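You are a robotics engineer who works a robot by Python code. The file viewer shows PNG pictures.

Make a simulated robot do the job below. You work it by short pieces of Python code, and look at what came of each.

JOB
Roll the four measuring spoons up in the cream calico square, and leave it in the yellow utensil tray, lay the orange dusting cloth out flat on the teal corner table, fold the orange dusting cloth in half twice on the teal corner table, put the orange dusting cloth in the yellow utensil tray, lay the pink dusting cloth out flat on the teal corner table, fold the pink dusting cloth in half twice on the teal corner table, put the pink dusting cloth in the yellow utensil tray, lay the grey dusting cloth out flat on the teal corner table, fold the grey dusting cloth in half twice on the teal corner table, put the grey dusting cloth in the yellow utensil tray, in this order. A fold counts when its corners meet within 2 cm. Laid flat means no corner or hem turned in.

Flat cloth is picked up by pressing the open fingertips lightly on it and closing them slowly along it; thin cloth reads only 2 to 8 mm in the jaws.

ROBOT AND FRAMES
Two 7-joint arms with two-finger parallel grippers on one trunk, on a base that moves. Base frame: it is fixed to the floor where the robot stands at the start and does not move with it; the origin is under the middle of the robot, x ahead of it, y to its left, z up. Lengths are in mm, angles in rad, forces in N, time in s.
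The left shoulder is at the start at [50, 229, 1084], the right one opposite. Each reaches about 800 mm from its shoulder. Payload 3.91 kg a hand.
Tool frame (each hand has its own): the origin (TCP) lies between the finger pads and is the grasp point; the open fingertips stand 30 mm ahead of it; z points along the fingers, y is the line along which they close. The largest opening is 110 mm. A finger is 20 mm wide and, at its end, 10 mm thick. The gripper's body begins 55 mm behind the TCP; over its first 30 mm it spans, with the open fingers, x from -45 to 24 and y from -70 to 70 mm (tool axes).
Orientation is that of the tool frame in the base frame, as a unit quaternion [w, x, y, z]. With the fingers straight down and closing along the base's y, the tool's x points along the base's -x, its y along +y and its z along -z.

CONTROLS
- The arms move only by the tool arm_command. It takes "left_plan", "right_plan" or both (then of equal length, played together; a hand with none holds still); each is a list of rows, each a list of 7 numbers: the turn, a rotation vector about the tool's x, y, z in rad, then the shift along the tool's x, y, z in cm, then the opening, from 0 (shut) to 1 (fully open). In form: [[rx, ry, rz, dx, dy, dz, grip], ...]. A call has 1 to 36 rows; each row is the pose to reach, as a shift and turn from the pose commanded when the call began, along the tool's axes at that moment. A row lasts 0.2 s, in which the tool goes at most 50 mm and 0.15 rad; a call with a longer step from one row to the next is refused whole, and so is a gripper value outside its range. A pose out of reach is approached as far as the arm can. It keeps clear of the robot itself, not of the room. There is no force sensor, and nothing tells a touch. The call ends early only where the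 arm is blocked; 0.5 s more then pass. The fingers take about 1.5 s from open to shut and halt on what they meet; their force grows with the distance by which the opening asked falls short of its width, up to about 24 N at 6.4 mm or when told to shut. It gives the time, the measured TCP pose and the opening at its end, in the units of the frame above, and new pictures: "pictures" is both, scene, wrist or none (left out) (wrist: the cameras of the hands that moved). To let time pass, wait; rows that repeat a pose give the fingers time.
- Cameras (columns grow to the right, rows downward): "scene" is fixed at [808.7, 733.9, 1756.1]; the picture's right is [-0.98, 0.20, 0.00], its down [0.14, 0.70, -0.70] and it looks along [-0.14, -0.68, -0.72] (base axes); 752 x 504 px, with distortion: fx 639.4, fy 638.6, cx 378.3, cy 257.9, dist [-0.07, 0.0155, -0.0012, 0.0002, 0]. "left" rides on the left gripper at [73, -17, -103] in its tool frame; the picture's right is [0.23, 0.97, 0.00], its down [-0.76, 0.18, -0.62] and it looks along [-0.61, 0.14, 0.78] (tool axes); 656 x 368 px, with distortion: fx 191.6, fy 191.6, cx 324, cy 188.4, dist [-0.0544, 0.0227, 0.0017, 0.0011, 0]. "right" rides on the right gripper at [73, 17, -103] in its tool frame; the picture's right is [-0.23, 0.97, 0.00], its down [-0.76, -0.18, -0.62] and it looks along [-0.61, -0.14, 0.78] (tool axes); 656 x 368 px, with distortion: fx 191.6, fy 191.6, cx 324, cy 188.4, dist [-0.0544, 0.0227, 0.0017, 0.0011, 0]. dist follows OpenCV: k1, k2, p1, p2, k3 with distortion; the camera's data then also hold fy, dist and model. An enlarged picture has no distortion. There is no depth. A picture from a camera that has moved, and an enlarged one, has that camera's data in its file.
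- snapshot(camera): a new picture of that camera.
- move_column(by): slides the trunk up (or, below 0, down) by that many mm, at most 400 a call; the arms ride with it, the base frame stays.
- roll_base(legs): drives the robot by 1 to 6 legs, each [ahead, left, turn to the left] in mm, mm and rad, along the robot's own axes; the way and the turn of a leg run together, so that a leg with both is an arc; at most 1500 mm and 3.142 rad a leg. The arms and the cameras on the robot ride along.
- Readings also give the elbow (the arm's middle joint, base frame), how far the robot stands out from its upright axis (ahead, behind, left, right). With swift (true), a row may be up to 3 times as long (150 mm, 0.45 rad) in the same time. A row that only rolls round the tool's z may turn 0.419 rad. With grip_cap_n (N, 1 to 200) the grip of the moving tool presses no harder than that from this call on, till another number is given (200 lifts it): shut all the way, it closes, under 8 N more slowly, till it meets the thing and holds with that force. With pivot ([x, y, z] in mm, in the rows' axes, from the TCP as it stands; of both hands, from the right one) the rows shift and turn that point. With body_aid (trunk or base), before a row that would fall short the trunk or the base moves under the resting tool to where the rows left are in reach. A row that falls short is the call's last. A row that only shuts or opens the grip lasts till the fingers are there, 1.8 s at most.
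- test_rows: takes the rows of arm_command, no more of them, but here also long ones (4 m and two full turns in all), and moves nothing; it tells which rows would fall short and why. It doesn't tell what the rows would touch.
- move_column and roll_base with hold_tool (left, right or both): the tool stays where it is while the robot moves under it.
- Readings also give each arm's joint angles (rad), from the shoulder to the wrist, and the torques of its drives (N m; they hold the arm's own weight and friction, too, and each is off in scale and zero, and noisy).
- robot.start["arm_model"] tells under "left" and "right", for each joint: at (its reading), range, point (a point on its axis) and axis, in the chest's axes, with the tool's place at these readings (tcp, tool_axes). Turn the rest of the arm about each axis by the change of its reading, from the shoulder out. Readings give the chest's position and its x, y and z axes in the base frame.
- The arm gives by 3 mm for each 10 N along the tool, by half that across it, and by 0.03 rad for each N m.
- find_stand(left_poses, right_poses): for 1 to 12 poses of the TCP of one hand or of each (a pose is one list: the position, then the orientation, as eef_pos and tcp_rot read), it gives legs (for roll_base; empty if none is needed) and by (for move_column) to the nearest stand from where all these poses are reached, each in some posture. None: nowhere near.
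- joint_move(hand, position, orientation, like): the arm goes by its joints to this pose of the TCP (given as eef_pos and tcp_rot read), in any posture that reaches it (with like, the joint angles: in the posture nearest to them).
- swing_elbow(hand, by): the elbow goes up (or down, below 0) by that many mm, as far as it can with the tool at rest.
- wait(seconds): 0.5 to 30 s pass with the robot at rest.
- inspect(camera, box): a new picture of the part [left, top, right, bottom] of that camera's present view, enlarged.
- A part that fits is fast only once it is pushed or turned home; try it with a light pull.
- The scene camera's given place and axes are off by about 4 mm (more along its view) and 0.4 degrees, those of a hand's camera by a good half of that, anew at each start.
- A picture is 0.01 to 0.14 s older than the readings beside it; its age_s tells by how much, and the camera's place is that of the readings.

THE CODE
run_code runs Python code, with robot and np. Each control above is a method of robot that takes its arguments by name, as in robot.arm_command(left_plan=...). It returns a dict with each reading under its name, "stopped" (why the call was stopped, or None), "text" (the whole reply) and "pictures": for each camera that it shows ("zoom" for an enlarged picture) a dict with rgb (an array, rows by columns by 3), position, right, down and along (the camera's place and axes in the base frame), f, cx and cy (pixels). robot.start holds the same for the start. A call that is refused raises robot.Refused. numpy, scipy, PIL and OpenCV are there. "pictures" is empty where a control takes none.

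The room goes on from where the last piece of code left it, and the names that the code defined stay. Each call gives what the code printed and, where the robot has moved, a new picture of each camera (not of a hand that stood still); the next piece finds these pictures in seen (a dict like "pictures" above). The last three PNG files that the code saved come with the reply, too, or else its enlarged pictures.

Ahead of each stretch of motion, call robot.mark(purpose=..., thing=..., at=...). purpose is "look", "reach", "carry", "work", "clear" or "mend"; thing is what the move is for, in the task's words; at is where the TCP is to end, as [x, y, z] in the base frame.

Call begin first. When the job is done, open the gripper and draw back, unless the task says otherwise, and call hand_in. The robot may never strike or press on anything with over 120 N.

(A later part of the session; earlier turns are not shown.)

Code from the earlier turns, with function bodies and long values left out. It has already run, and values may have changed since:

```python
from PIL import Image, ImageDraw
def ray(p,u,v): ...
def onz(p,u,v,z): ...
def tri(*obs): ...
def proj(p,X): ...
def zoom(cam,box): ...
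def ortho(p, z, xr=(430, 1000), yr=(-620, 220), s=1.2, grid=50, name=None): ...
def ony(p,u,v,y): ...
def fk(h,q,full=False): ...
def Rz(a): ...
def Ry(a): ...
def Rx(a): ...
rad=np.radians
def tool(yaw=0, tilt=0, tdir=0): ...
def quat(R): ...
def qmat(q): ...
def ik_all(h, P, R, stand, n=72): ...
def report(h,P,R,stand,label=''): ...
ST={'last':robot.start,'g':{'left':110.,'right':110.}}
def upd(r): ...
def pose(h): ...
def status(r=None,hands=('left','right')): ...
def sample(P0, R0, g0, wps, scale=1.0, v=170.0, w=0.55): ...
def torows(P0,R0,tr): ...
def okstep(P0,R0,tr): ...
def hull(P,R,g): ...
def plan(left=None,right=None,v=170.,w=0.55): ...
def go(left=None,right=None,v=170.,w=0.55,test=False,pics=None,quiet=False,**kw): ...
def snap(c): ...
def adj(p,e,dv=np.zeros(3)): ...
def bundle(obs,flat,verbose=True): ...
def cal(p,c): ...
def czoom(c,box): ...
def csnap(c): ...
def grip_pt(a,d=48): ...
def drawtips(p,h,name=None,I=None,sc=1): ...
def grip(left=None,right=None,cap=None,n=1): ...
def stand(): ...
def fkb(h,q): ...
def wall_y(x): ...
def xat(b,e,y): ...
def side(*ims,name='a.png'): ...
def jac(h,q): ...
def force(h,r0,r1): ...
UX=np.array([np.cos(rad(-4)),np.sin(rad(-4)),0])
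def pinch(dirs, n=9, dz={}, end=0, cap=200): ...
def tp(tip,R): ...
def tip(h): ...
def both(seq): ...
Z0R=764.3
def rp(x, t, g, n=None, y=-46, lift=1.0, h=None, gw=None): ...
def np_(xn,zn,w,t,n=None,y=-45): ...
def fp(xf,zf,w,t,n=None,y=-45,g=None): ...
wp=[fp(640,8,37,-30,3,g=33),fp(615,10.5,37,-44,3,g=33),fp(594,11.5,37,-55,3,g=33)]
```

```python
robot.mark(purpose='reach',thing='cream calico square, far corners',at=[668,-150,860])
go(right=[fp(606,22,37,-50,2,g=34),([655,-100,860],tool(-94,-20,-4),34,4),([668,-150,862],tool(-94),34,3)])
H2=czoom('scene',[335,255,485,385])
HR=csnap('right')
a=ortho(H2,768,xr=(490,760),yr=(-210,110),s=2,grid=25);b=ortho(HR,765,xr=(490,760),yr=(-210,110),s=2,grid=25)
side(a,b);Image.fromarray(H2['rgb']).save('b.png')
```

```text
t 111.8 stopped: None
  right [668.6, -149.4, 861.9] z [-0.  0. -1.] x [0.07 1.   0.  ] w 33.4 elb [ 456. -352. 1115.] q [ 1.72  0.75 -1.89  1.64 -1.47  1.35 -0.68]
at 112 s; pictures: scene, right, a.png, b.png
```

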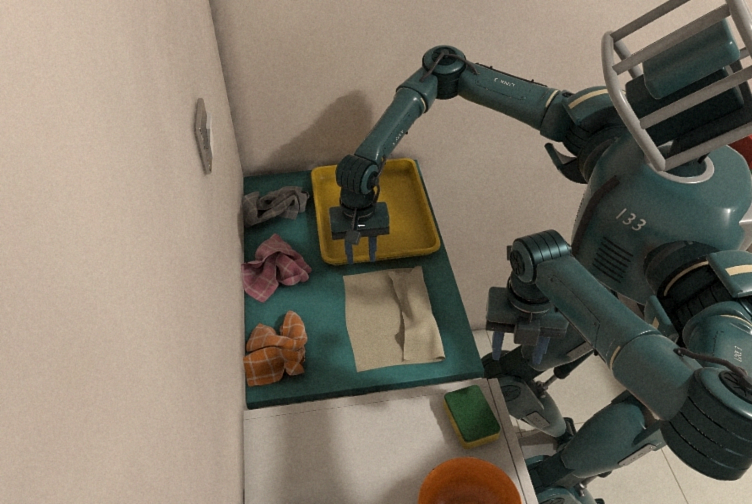

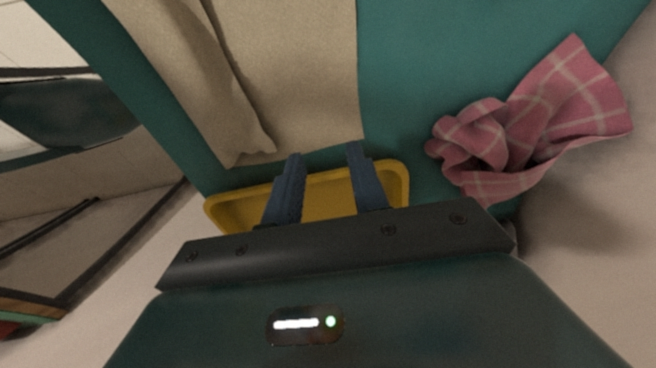

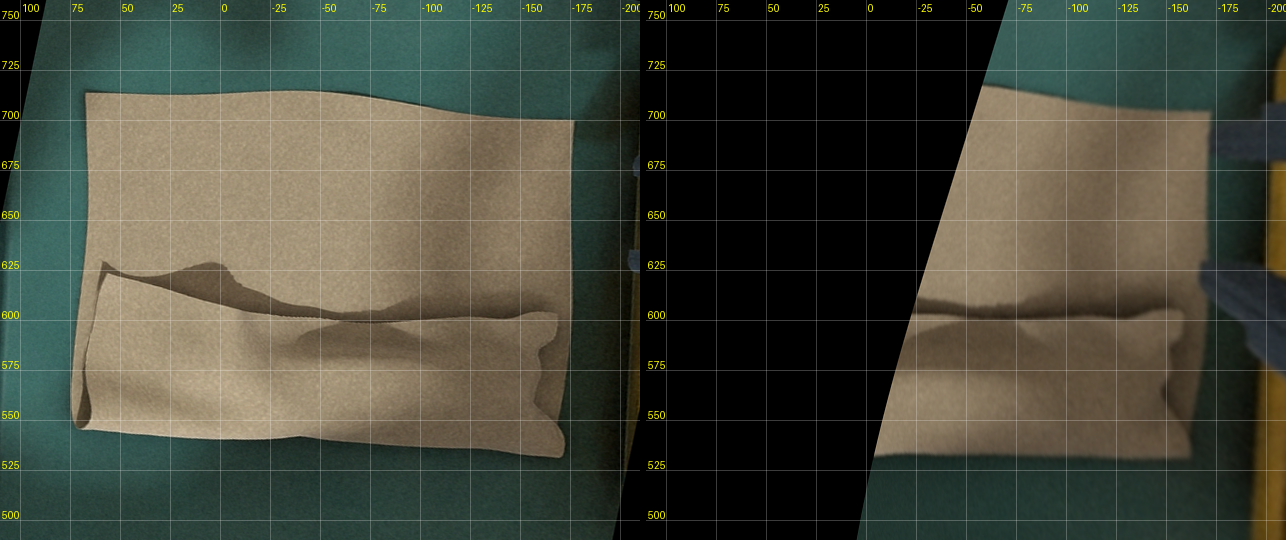

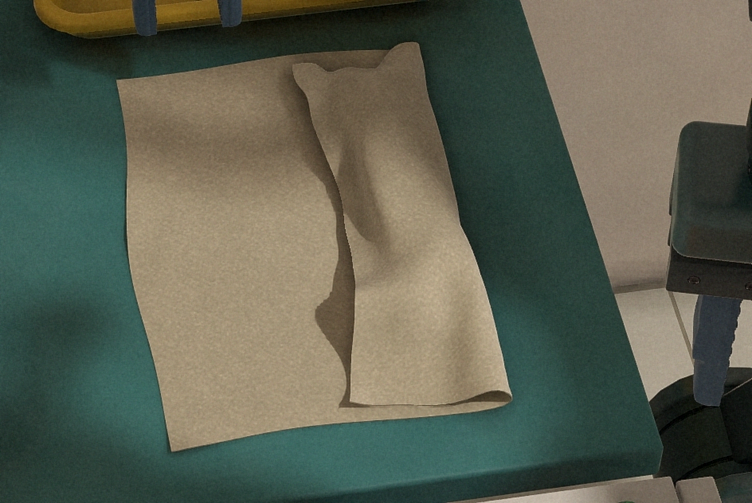

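```python
robot.mark(purpose='reach',thing='cream calico square, far corners',at=[688,-158,793])
Lw=[([660,75,870],tool(86),30,8),([695.5,48,815],None,30,4)]
Rw=[([680,-156,850],tool(-94),30,8),([688,-158,815],None,30,4)]
go(left=Lw,right=Rw)
HL=csnap('left');HR=csnap('right')
a=ortho(HL,763,xr=(600,760),yr=(-30,110),s=3,grid=25);b=ortho(HR,764.3,xr=(600,760),yr=(-210,-70),s=3,grid=25)
side(a,b)
```

```text
t 114.6 stopped: None
  left [696.0, 49.4, 814.1] z [-0.01  0.   -1.  ] x [-0.06 -1.   -0.  ] w 30.4 elb [ 553.  289. 1112.] q [ 1.69  0.03 -2.06  1.18 -1.25  1.19 -0.54]
  right [688.2, -158.0, 815.0] z [-0.  0. -1.] x [ 0.07  1.   -0.  ] w 30.8 elb [ 467. -341. 1091.] q [ 1.62  0.7  -1.91  1.52 -1.51  1.28 -0.74]
at 115 s; pictures: scene, right, left, a.png
```

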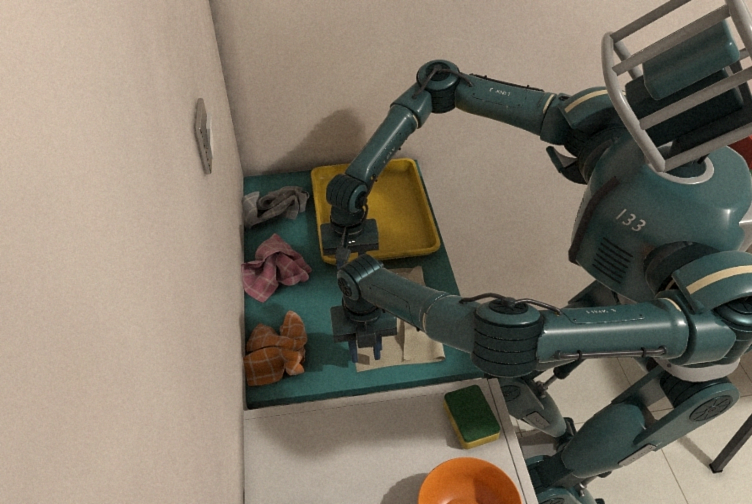

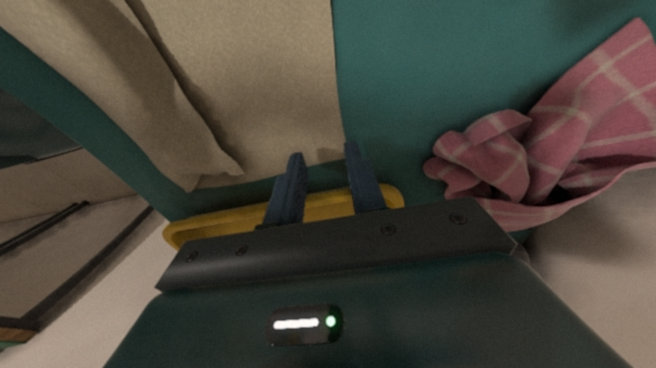

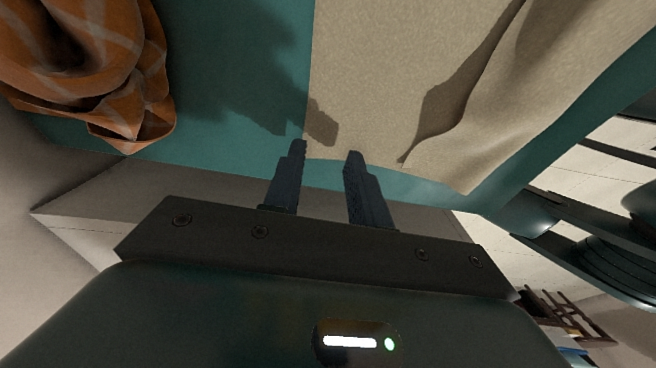

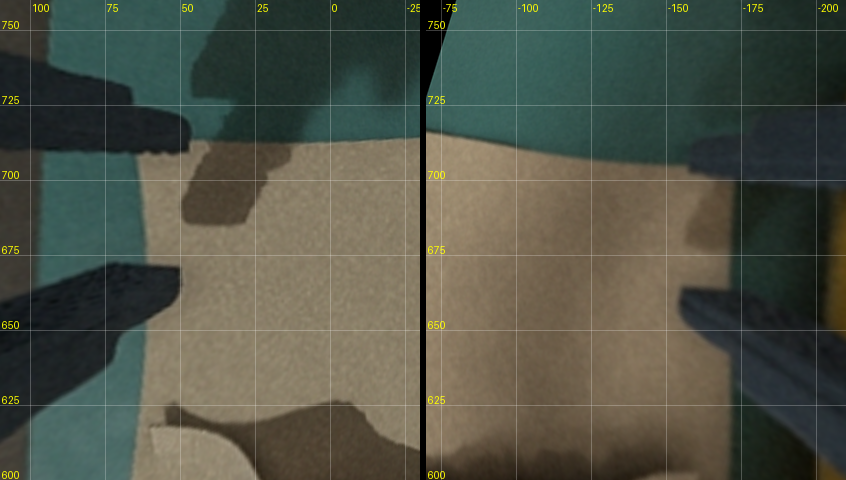

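```python
r0=go(left=[([697,49,800],None,30,2),([697,49,790.5],None,30,3)],right=[([689,-158,800],None,30,2),([689,-158,792],None,30,3)])
robot.mark(purpose='work',thing='cream calico square, far edge',at=[674,-157,794])
pinch({'left':-UX*.5,'right':-UX*.5},n=8)
side(zoom('left',[240,90,420,220])['rgb'],zoom('right',[240,80,420,210])['rgb'])
```

```text
t 115.9 stopped: None
  left [696.6, 47.7, 793.4] z [-0.  0. -1.] x [-0.06 -1.    0.  ] w 30.1 elb [ 553.  285. 1099.] q [ 1.65  0.01 -2.07  1.14 -1.27  1.16 -0.54]
  right [689.1, -158.0, 795.1] z [ 0. -0. -1.] x [ 0.07  1.   -0.  ] w 30.6 elb [ 469. -338. 1081.] q [ 1.59  0.69 -1.91  1.5  -1.54  1.24 -0.74]
t 118.0 stopped: None
  left [682.4, 49.7, 793.2] z [ 0.   -0.01 -1.  ] x [-0.06 -1.    0.01] w 0.0 elb [ 554.  293. 1105.] q [ 1.67  0.04 -2.08  1.24 -1.29  1.13 -0.48]
  right [675.0, -156.6, 795.3] z [ 0. -0. -1.] x [ 0.07  1.   -0.  ] w 1.8 elb [ 463. -346. 1083.] q [ 1.59  0.72 -1.92  1.57 -1.56  1.24 -0.7 ]
at 118 s; pictures: scene, right, left, a.png
```

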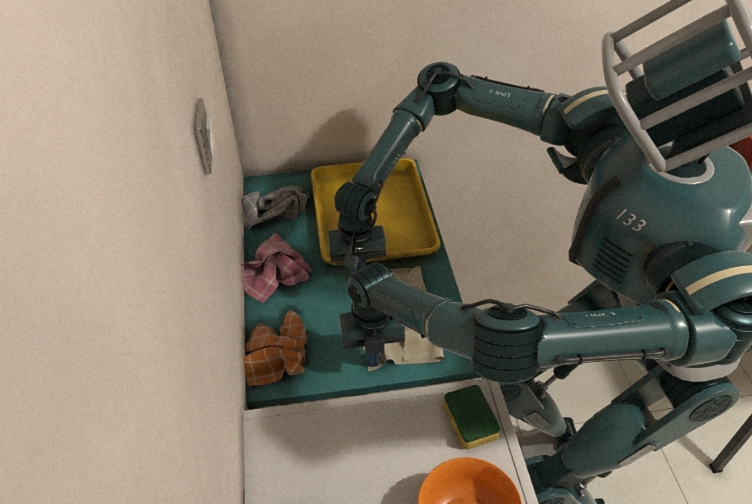

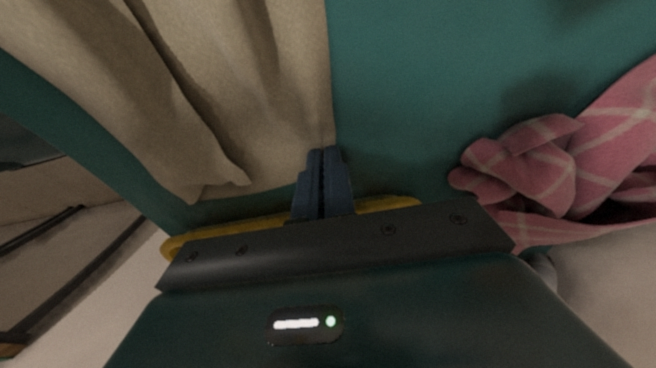

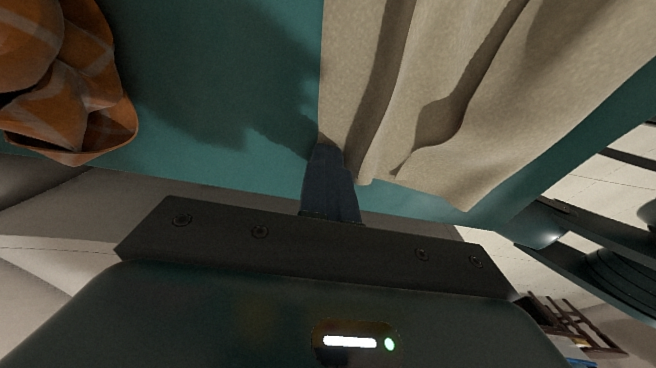

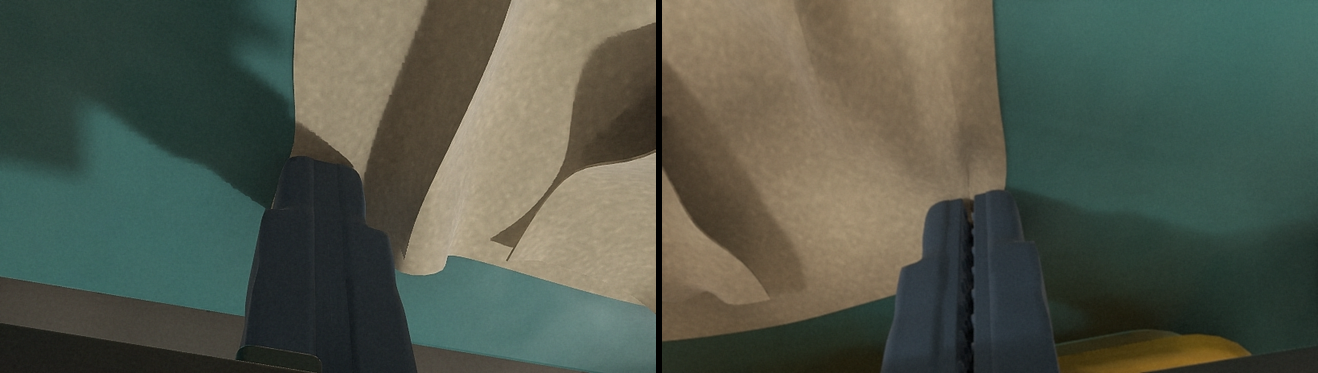

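```python
robot.mark(purpose='mend',thing='cream calico square, far left corner',at=[674,49,793])
pinch({'left':-UX*.5},n=4,end=20)
P,R=pose('left')
upd(robot.arm_command(left_plan=[[0,0,0,0,0,-0.8,20/110]]))
go(left=[([690,49,801],tool(86),38,3)])
HL=csnap('left');ortho(HL,763,xr=(600,760),yr=(-30,110),s=3,grid=25,name='a.png')
```

```text
t 119.5 stopped: None
  left [691.5, 48.5, 793.3] z [-0. -0. -1.] x [-0.06 -1.    0.  ] w 20.0 elb [ 554.  288. 1101.] q [ 1.66  0.02 -2.07  1.18 -1.28  1.15 -0.52]
t 121.2 stopped: None
  left [690.5, 49.2, 801.9] z [-0. -0. -1.] x [-0.07 -1.    0.  ] w 37.5 elb [ 554.  291. 1106.] q [ 1.67  0.03 -2.07  1.2  -1.27  1.16 -0.52]
at 121 s; pictures: scene, left, a.png
```

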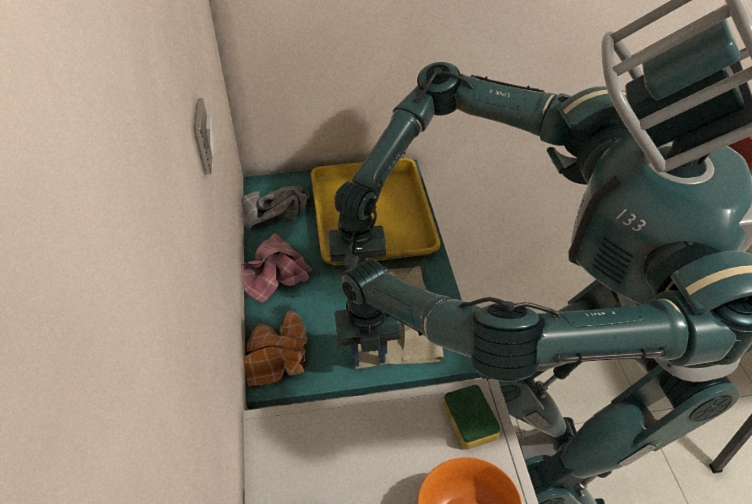

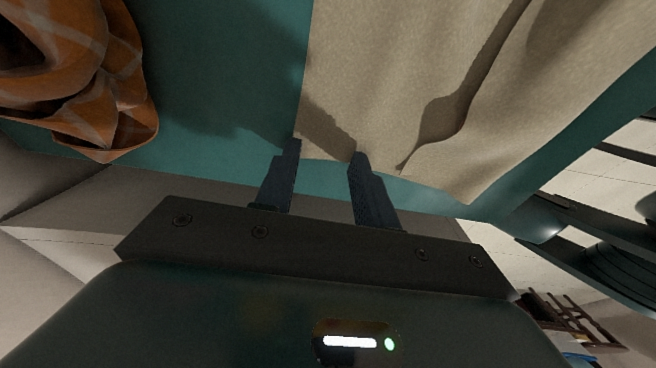

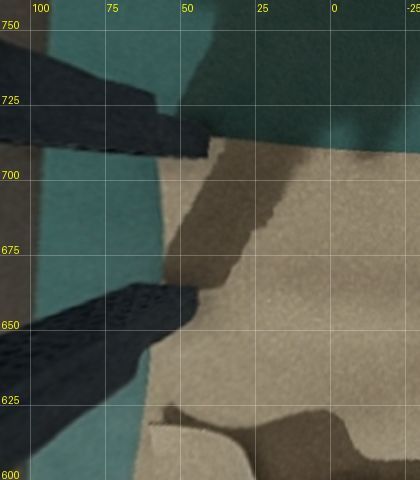

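```python
go(left=[([690,46,797],tool(86,0.25,-4),38,2),([690,46,788.5],None,38,2)])
pinch({'left':-UX*.4},n=10)
side(zoom('left',[240,90,420,220])['rgb'],zoom('right',[240,80,420,210])['rgb'])
```

```text
t 122.3 stopped: None
  left [689.8, 45.9, 793.2] z [ 0. -0. -1.] x [-0.07 -1.    0.  ] w 37.5 elb [ 554.  287. 1100.] q [ 1.65  0.02 -2.07  1.18 -1.29  1.15 -0.52]
t 124.9 stopped: None
  left [676.6, 46.4, 793.2] z [ 0.01  0.   -1.  ] x [-0.07 -1.   -0.  ] w 2.3 elb [ 553.  290. 1109.] q [ 1.68  0.03 -2.1   1.26 -1.29  1.12 -0.46]
at 125 s; pictures: scene, left, a.png
```

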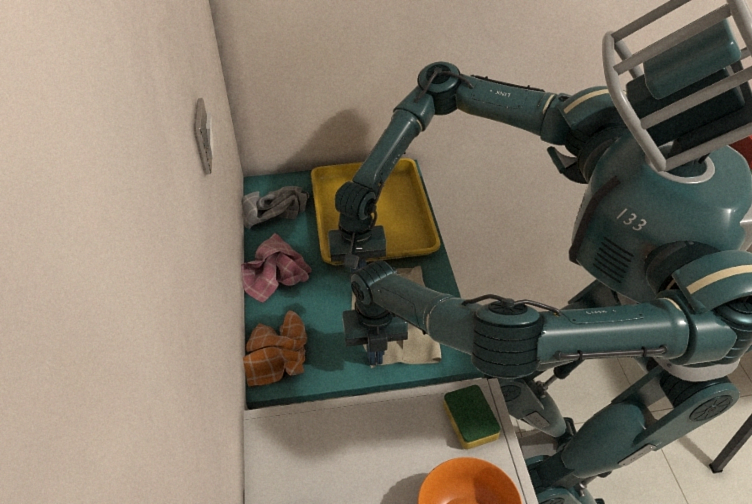

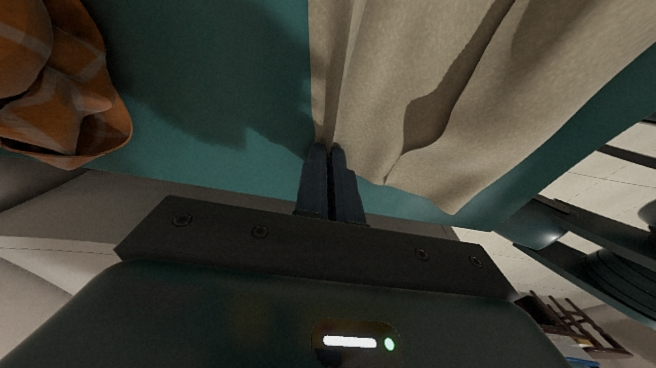

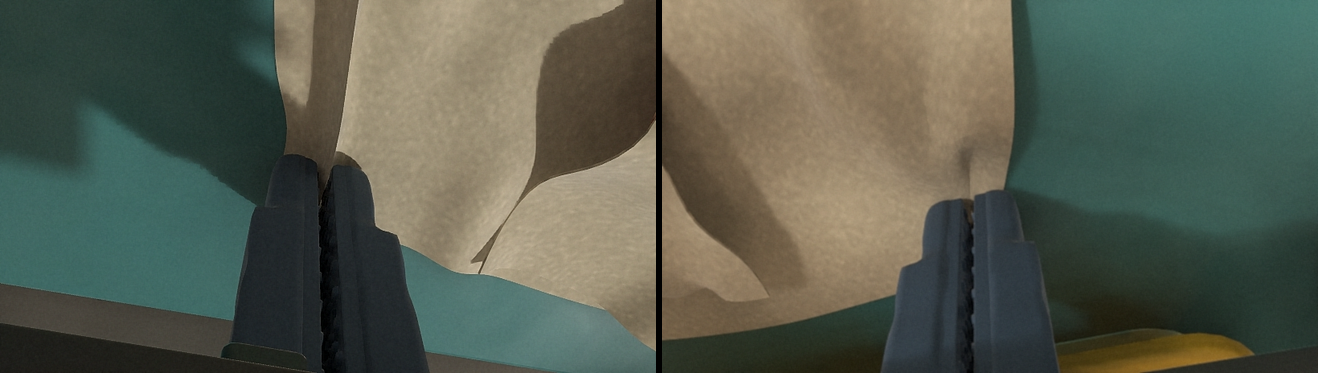

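```python
TL,TR=tip('left'),tip('right');print(TL,TR)
TL[2]=763.2+2;TR[2]=765.2+1
seq=[(-8,24,0,0,3),(-45,58,2,0,3),(-90,68,6,0,3),(-128,50,10,0,3)]
go(**both(seq+[(-156,20,15,0,3)]),test=True)
robot.mark(purpose='work',thing='cream calico square, far edge',at=[545,-148,845])
go(**both(seq))
side(zoom('left',[150,0,450,220])['rgb'],zoom('right',[210,0,510,220])['rgb'])
H2=czoom('scene',[360,270,480,375])
Image.fromarray(H2['rgb']).save('b.png')
```

```text
[676.89811915  46.43231173 763.20149869] [ 674.48476778 -156.70287755  765.0001199 ]
left rows 15 min tip z 769 body z 849 max x 748 y -48..110
right rows 15 min tip z 771 body z 850 max x 744 y -206..-48
every row is in reach
t 129.3 stopped: None
  left [542.1, 56.9, 840.6] z [ 0.16 -0.01 -0.99] x [-0.08 -1.    0.  ] w 2.3 elb [ 533.  307. 1198.] q [ 1.98  0.08 -2.13  1.97 -1.54  0.98  0.21]
  right [540.7, -148.1, 843.0] z [ 0.17 -0.01 -0.99] x [0.07 1.   0.  ] w 1.8 elb [ 386. -410. 1107.] q [ 1.75  1.04 -1.98  2.29 -1.84  1.26 -0.25]
at 130 s; pictures: scene, right, left, a.png, b.png
```

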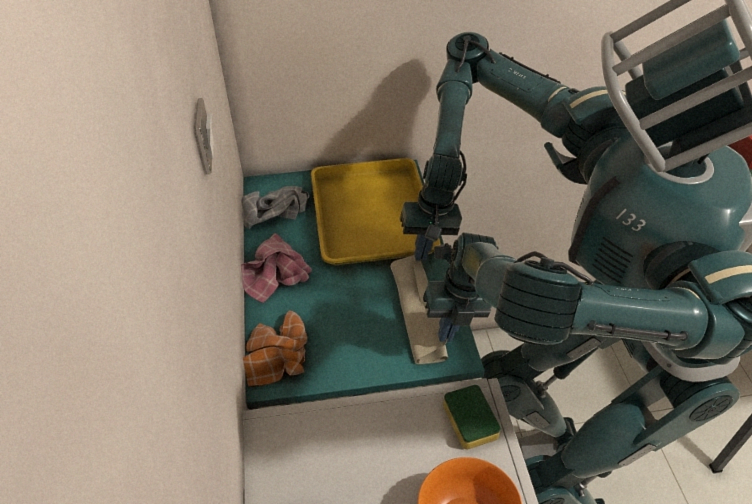

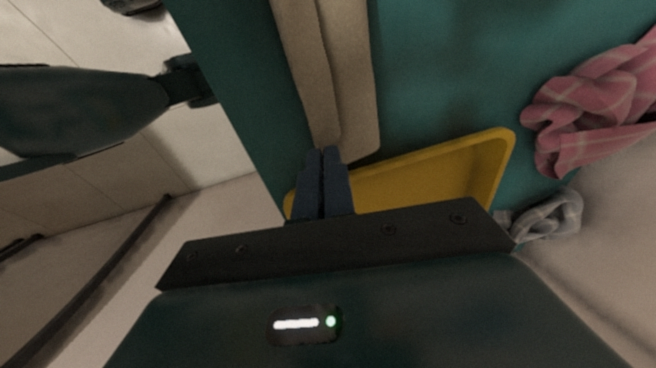

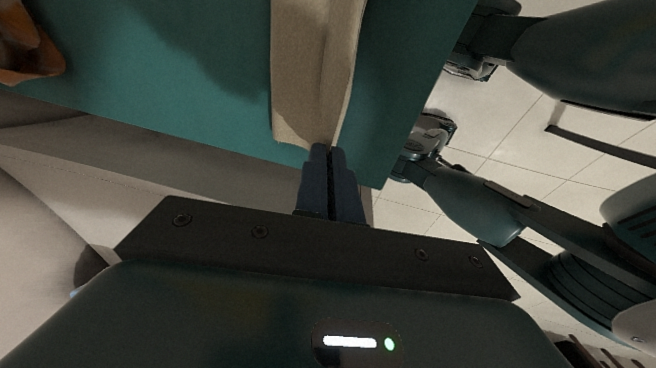

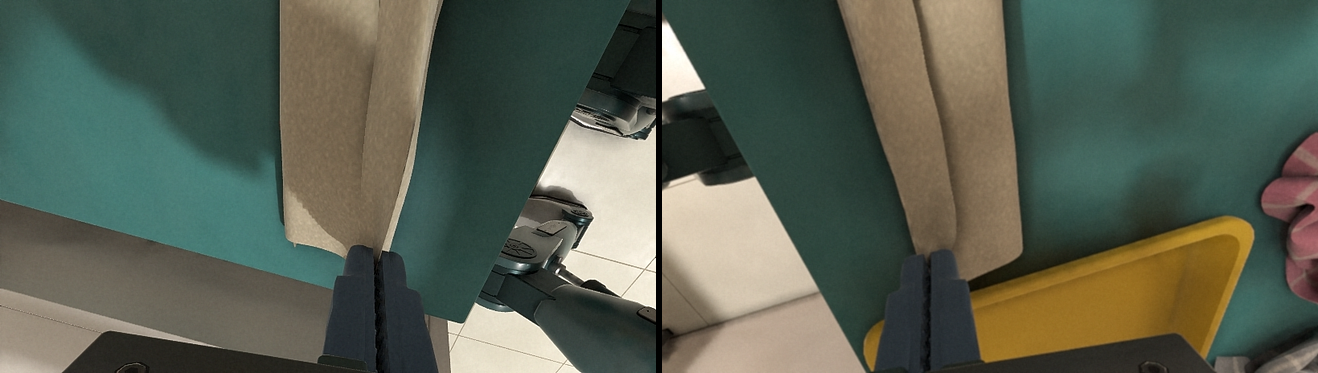

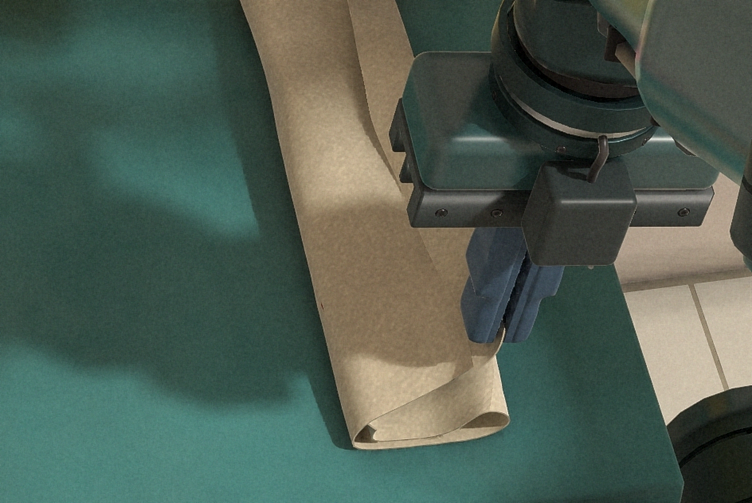

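```python
go(**both([(-150,32,13,0,2),(-164,13,15,0,3)]),quiet=True)
H2=czoom('scene',[370,270,490,375]);Image.fromarray(H2['rgb']).save('b.png')
side(zoom('left',[150,0,450,220])['rgb'],zoom('right',[210,0,510,220])['rgb'])
status()
```

```text
t 131.4 stopped: None
  left [505.8, 59.0, 807.3] z [ 0.26 -0.02 -0.97] x [-0.07 -1.    0.  ] w 2.3 elb [ 533.  273. 1192.] q [ 1.96 -0.04 -2.21  2.09 -1.8   0.95  0.56]
  right [503.1, -144.8, 807.9] z [ 0.26 -0.02 -0.96] x [ 0.08  1.   -0.  ] w 1.8 elb [ 378. -416. 1086.] q [ 1.64  1.07 -2.06  2.44 -2.17  1.25 -0.04]
at 132 s; pictures: scene, right, left, b.png, a.png
```

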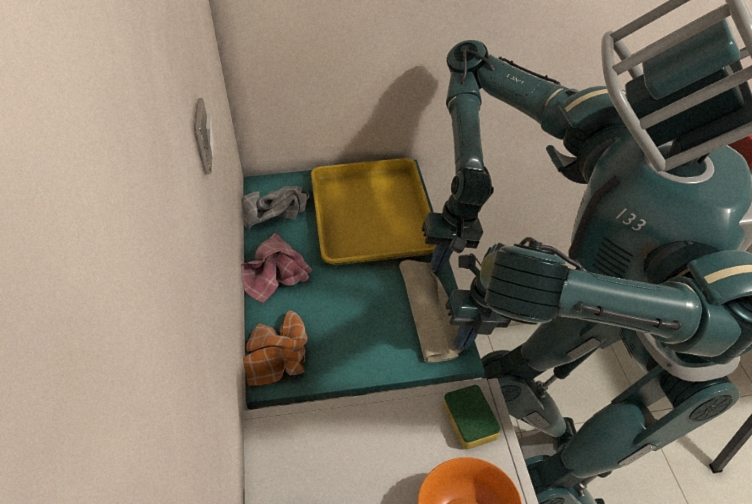

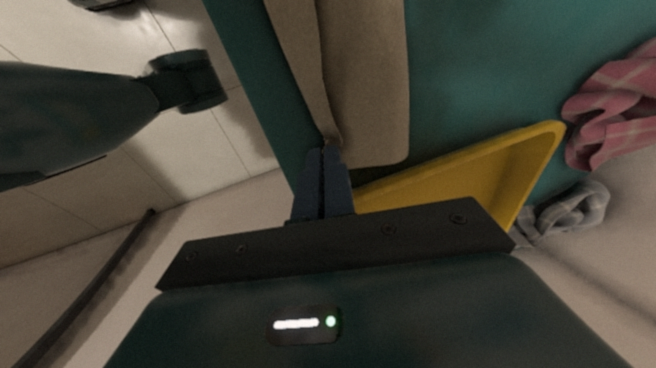

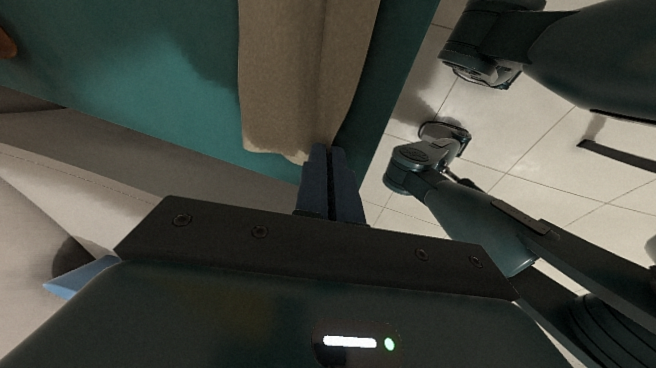

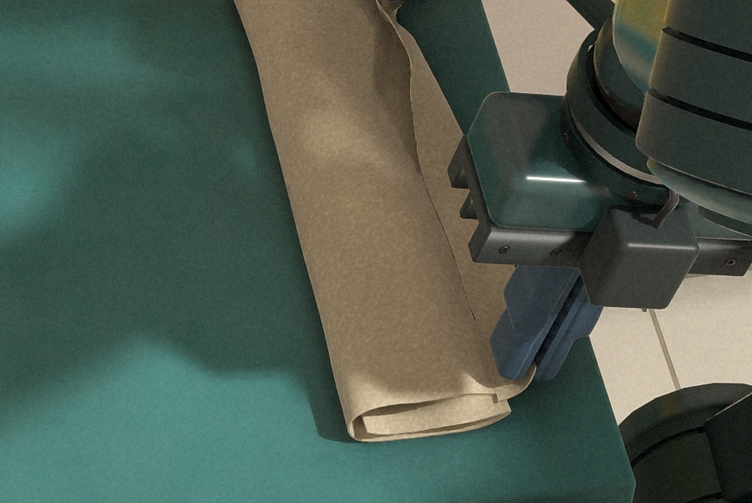

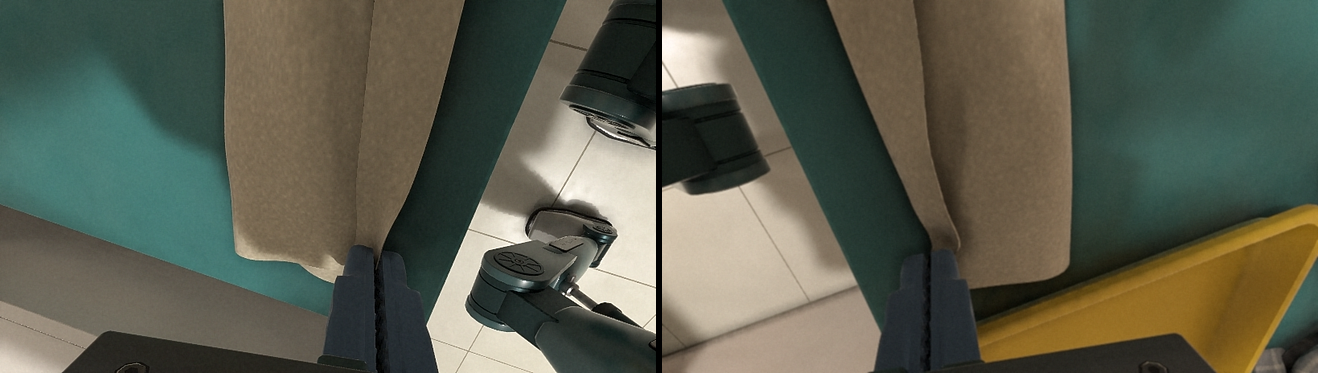

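```python
robot.mark(purpose='clear',thing='cream calico square',at=[540,-70,890])
go(**both([(-167,14,14,16,3),(-190,17,2,20,4),(-192,55,0,24,3)]),quiet=True)
Lw=[([485,120,905],tool(82),40,3),([480,220,985],tool(70),50,5)]
Rw=[([510,-125,885],tool(-94),50,3),([548,-75,885],tool(-94),80,5)]
go(left=Lw,right=Rw)
H2=czoom('scene',[370,250,500,380])
HR=csnap('right')
a=ortho(H2,780,xr=(440,640),yr=(-210,110),s=2,grid=25);b=ortho(HR,778,xr=(440,640),yr=(-210,110),s=2,grid=25)
side(a,b);side(H2['rgb'],czoom('scene',[410,335,480,375])['rgb'],name='b.png')
```

```text
t 136.8 stopped: None
  left [480.1, 220.1, 984.2] z [ 0.  0. -1.] x [-0.35 -0.94 -0.  ] w 52.9 elb [ 431.  511. 1233.] q [ 2.3   0.79 -1.95  2.36 -1.1   1.35 -0.46]
  right [548.7, -75.2, 884.6] z [-0. -0. -1.] x [ 0.07  1.   -0.  ] w 79.6 elb [ 452. -353. 1133.] q [ 1.8   0.75 -1.86  2.12 -1.49  1.37 -0.2 ]
at 137 s; pictures: scene, right, left, a.png, b.png
```

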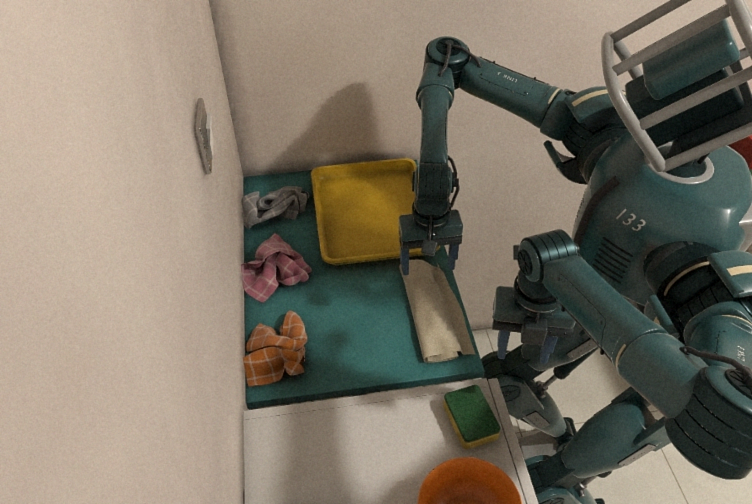

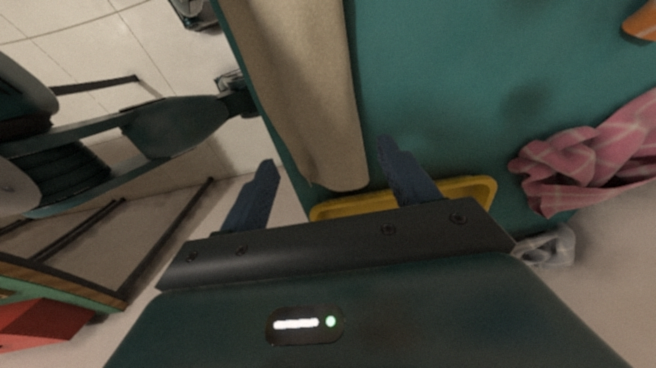

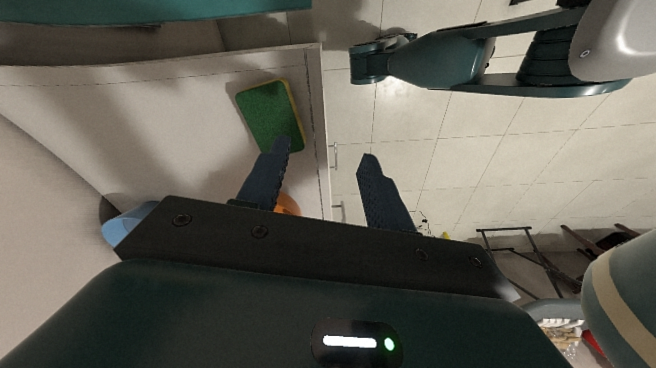

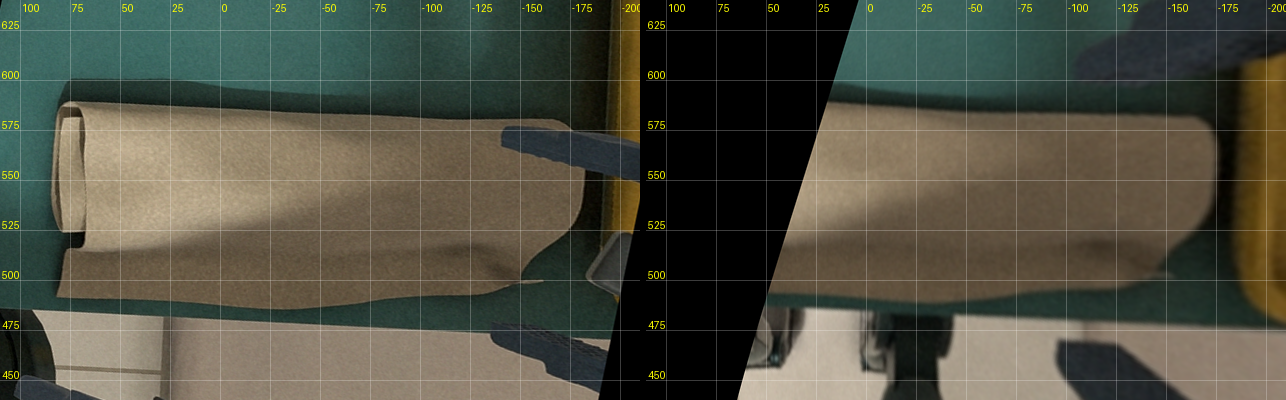

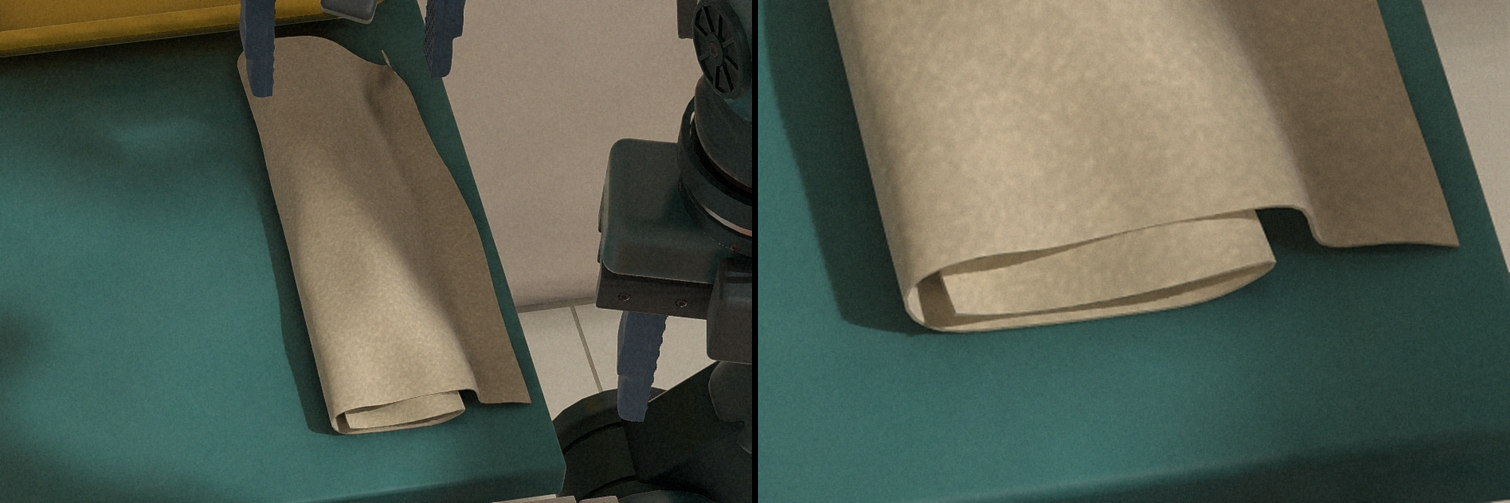

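```python
T1=czoom('scene',[300,150,450,275])
side(ortho(T1,797,xr=(440,770),yr=(-570,-160),s=1.5,grid=25),ortho(T1,771,xr=(440,770),yr=(-570,-160),s=1.5,grid=25),name='c.png')
def rq(x,t,g,n=None,y=-46,lift=1.0,gw=None):
    R=tool(-93,t,-3);gw=g if gw is None else gw
    return (tp([x,y,Z0R+lift+(gw/2+10)*abs(np.sin(rad(t)))],R),R,g,n)
robot.mark(purpose='reach',thing='rolled calico with the spoons',at=[553,-46,797])
go(right=[rq(553,0,84,3,lift=45),rq(553,0,84,4,lift=3.0)])
P,R=pose('right')
upd(robot.arm_command(right_plan=[[0,0,0,0,0,0,g/110] for g in (76,68,60,52,44,36,28,20,12,12)],grip_cap_n=14));ST['g']['right']=12;status(hands=('right',))
side(czoom('right',[170,0,490,220])['rgb'],czoom('scene',[380,265,500,375])['rgb'])
```

```text
t 138.5 stopped: None
  right [553.2, -45.7, 797.2] z [ 0. -0. -1.] x [0.05 1.   0.  ] w 84.4 elb [ 483. -319. 1092.] q [ 1.63  0.61 -1.97  2.03 -1.7   1.22 -0.13]
t 147.1 stopped: None
  right [553.2, -45.7, 798.1] z [ 0. -0. -1.] x [0.05 1.   0.  ] w 35.4 elb [ 483. -319. 1093.] q [ 1.63  0.61 -1.97  2.03 -1.69  1.22 -0.13]
at 147 s; pictures: scene, right, left, c.png, a.png
```

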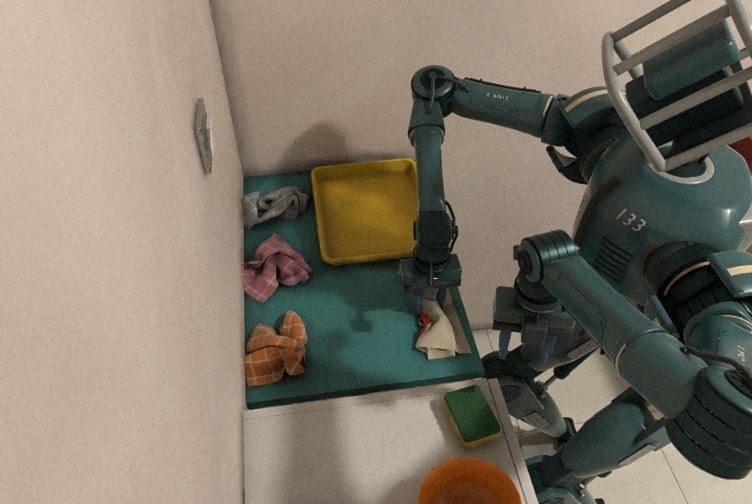

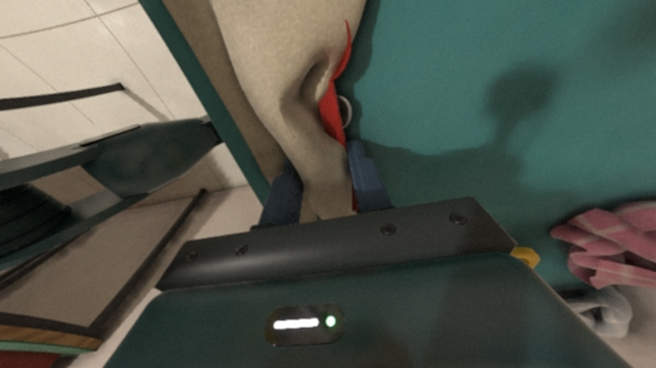

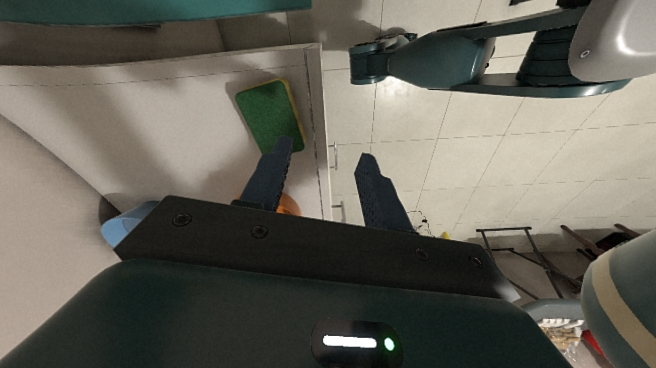

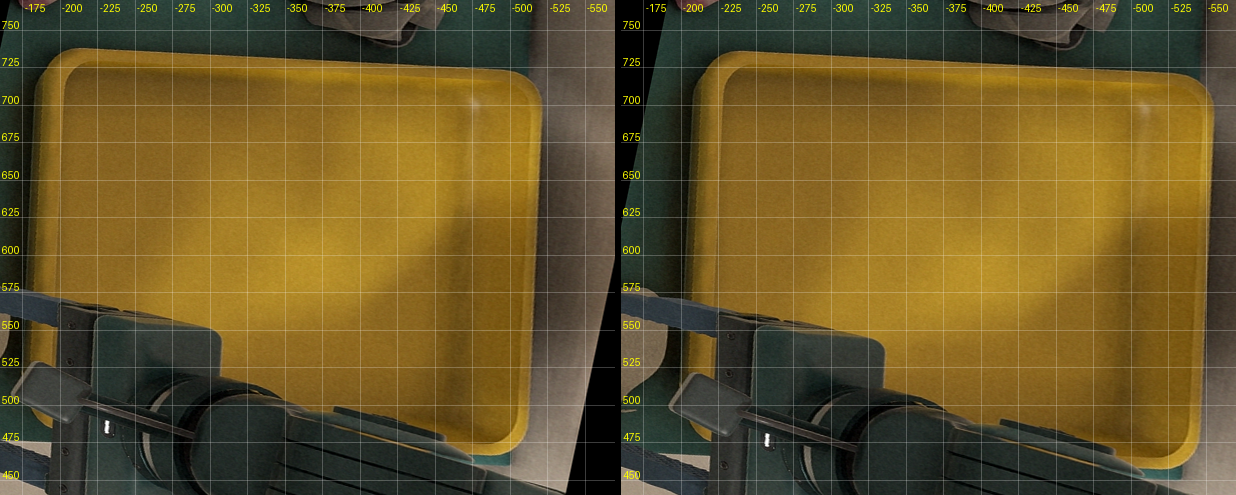

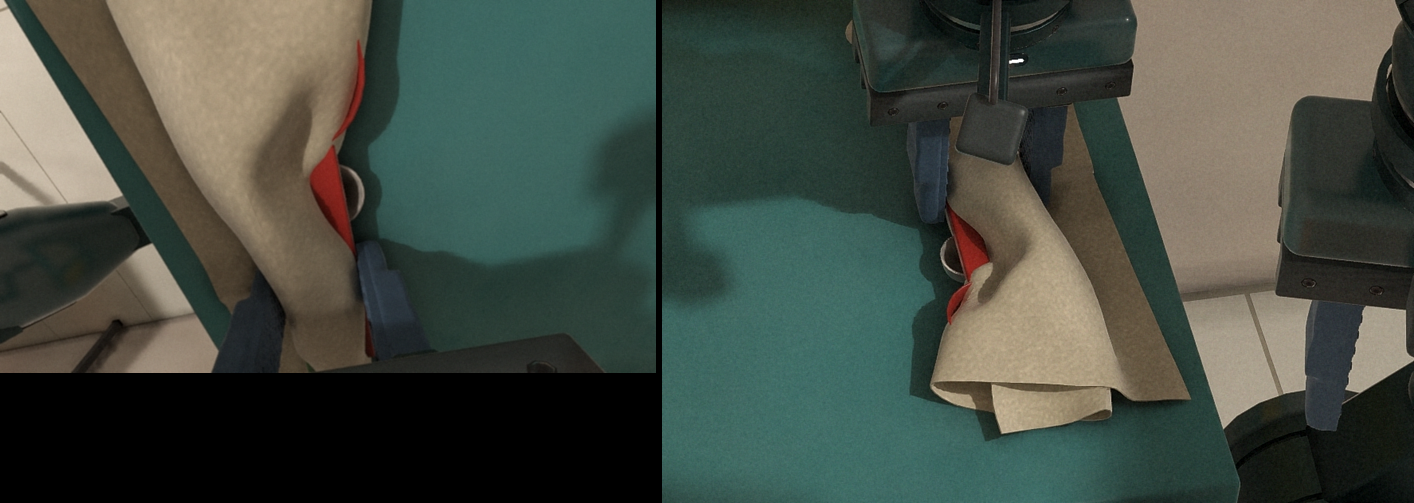

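```python
robot.mark(purpose='carry',thing='rolled calico with the spoons',at=[660,-355,805])
go(right=[([556,-46,828],None,12,4)])
side(czoom('right',[230,0,430,180])['rgb'],czoom('scene',[390,270,490,370])['rgb'])
```

```text
t 149.4 stopped: None
  right [555.7, -46.3, 827.2] z [ 0. -0. -1.] x [ 0.06  1.   -0.  ] w 11.0 elb [ 479. -323. 1107.] q [ 1.68  0.63 -1.93  2.05 -1.62  1.27 -0.14]
at 150 s; pictures: scene, right, a.png
```

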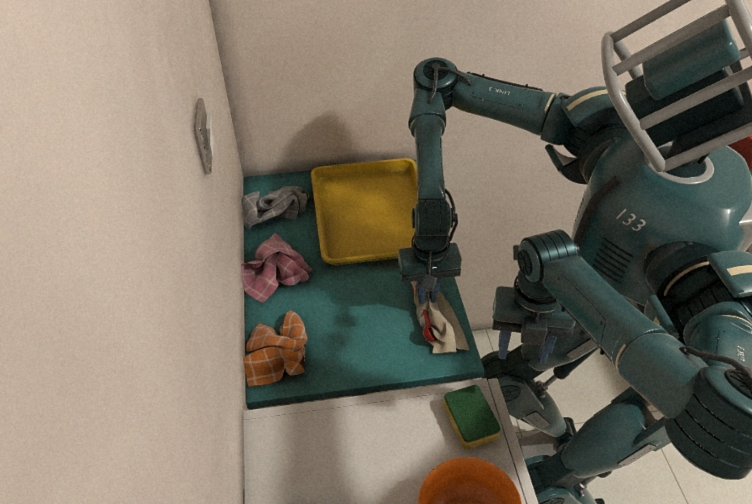

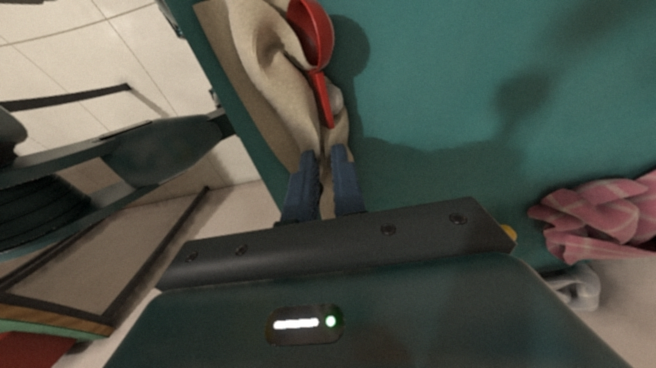

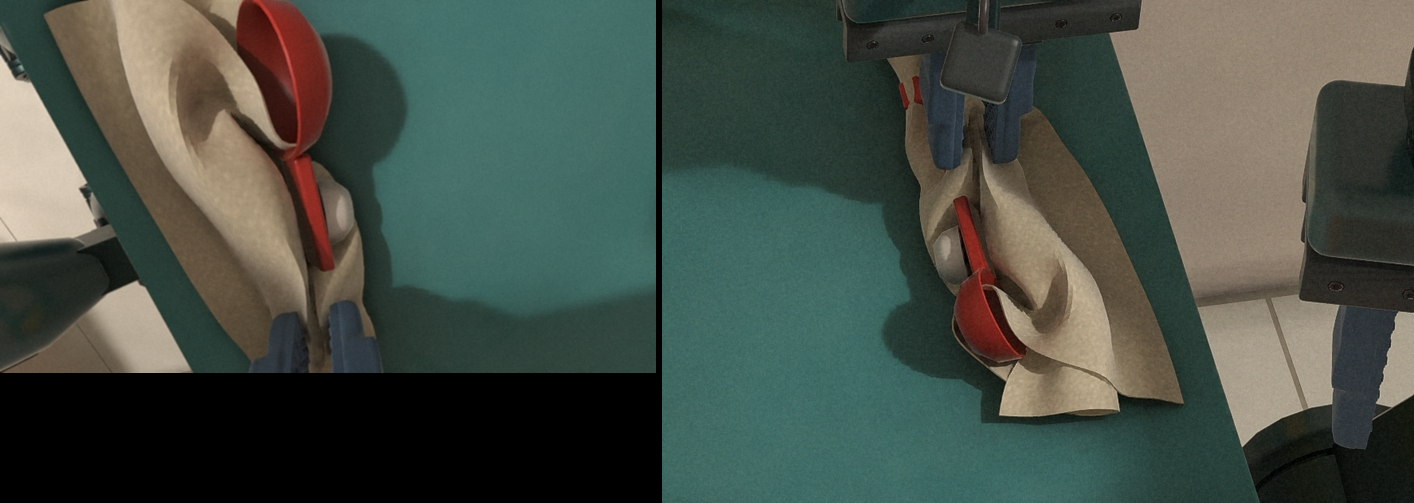

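```python
robot.mark(purpose='mend',thing='rolled calico with the spoons',at=[565,-60,890])
go(right=[([556,-46,818],None,12,2),([556,-46,820],None,50,3),([575,-75,895],None,50,4)])
H2=czoom('scene',[380,250,500,370]);H1=czoom('right',[170,0,490,220])
side(H1['rgb'],H2['rgb']);side(czoom('scene',[405,300,475,365])['rgb'],czoom('right',[200,10,360,130])['rgb'],name='b.png')
```

```text
t 153.2 stopped: None
  right [575.1, -75.1, 895.0] z [ 0.  0. -1.] x [0.06 1.   0.  ] w 50.1 elb [ 457. -347. 1139.] q [ 1.81  0.72 -1.85  2.03 -1.47  1.38 -0.28]
at 153 s; pictures: scene, right, a.png, b.png
```

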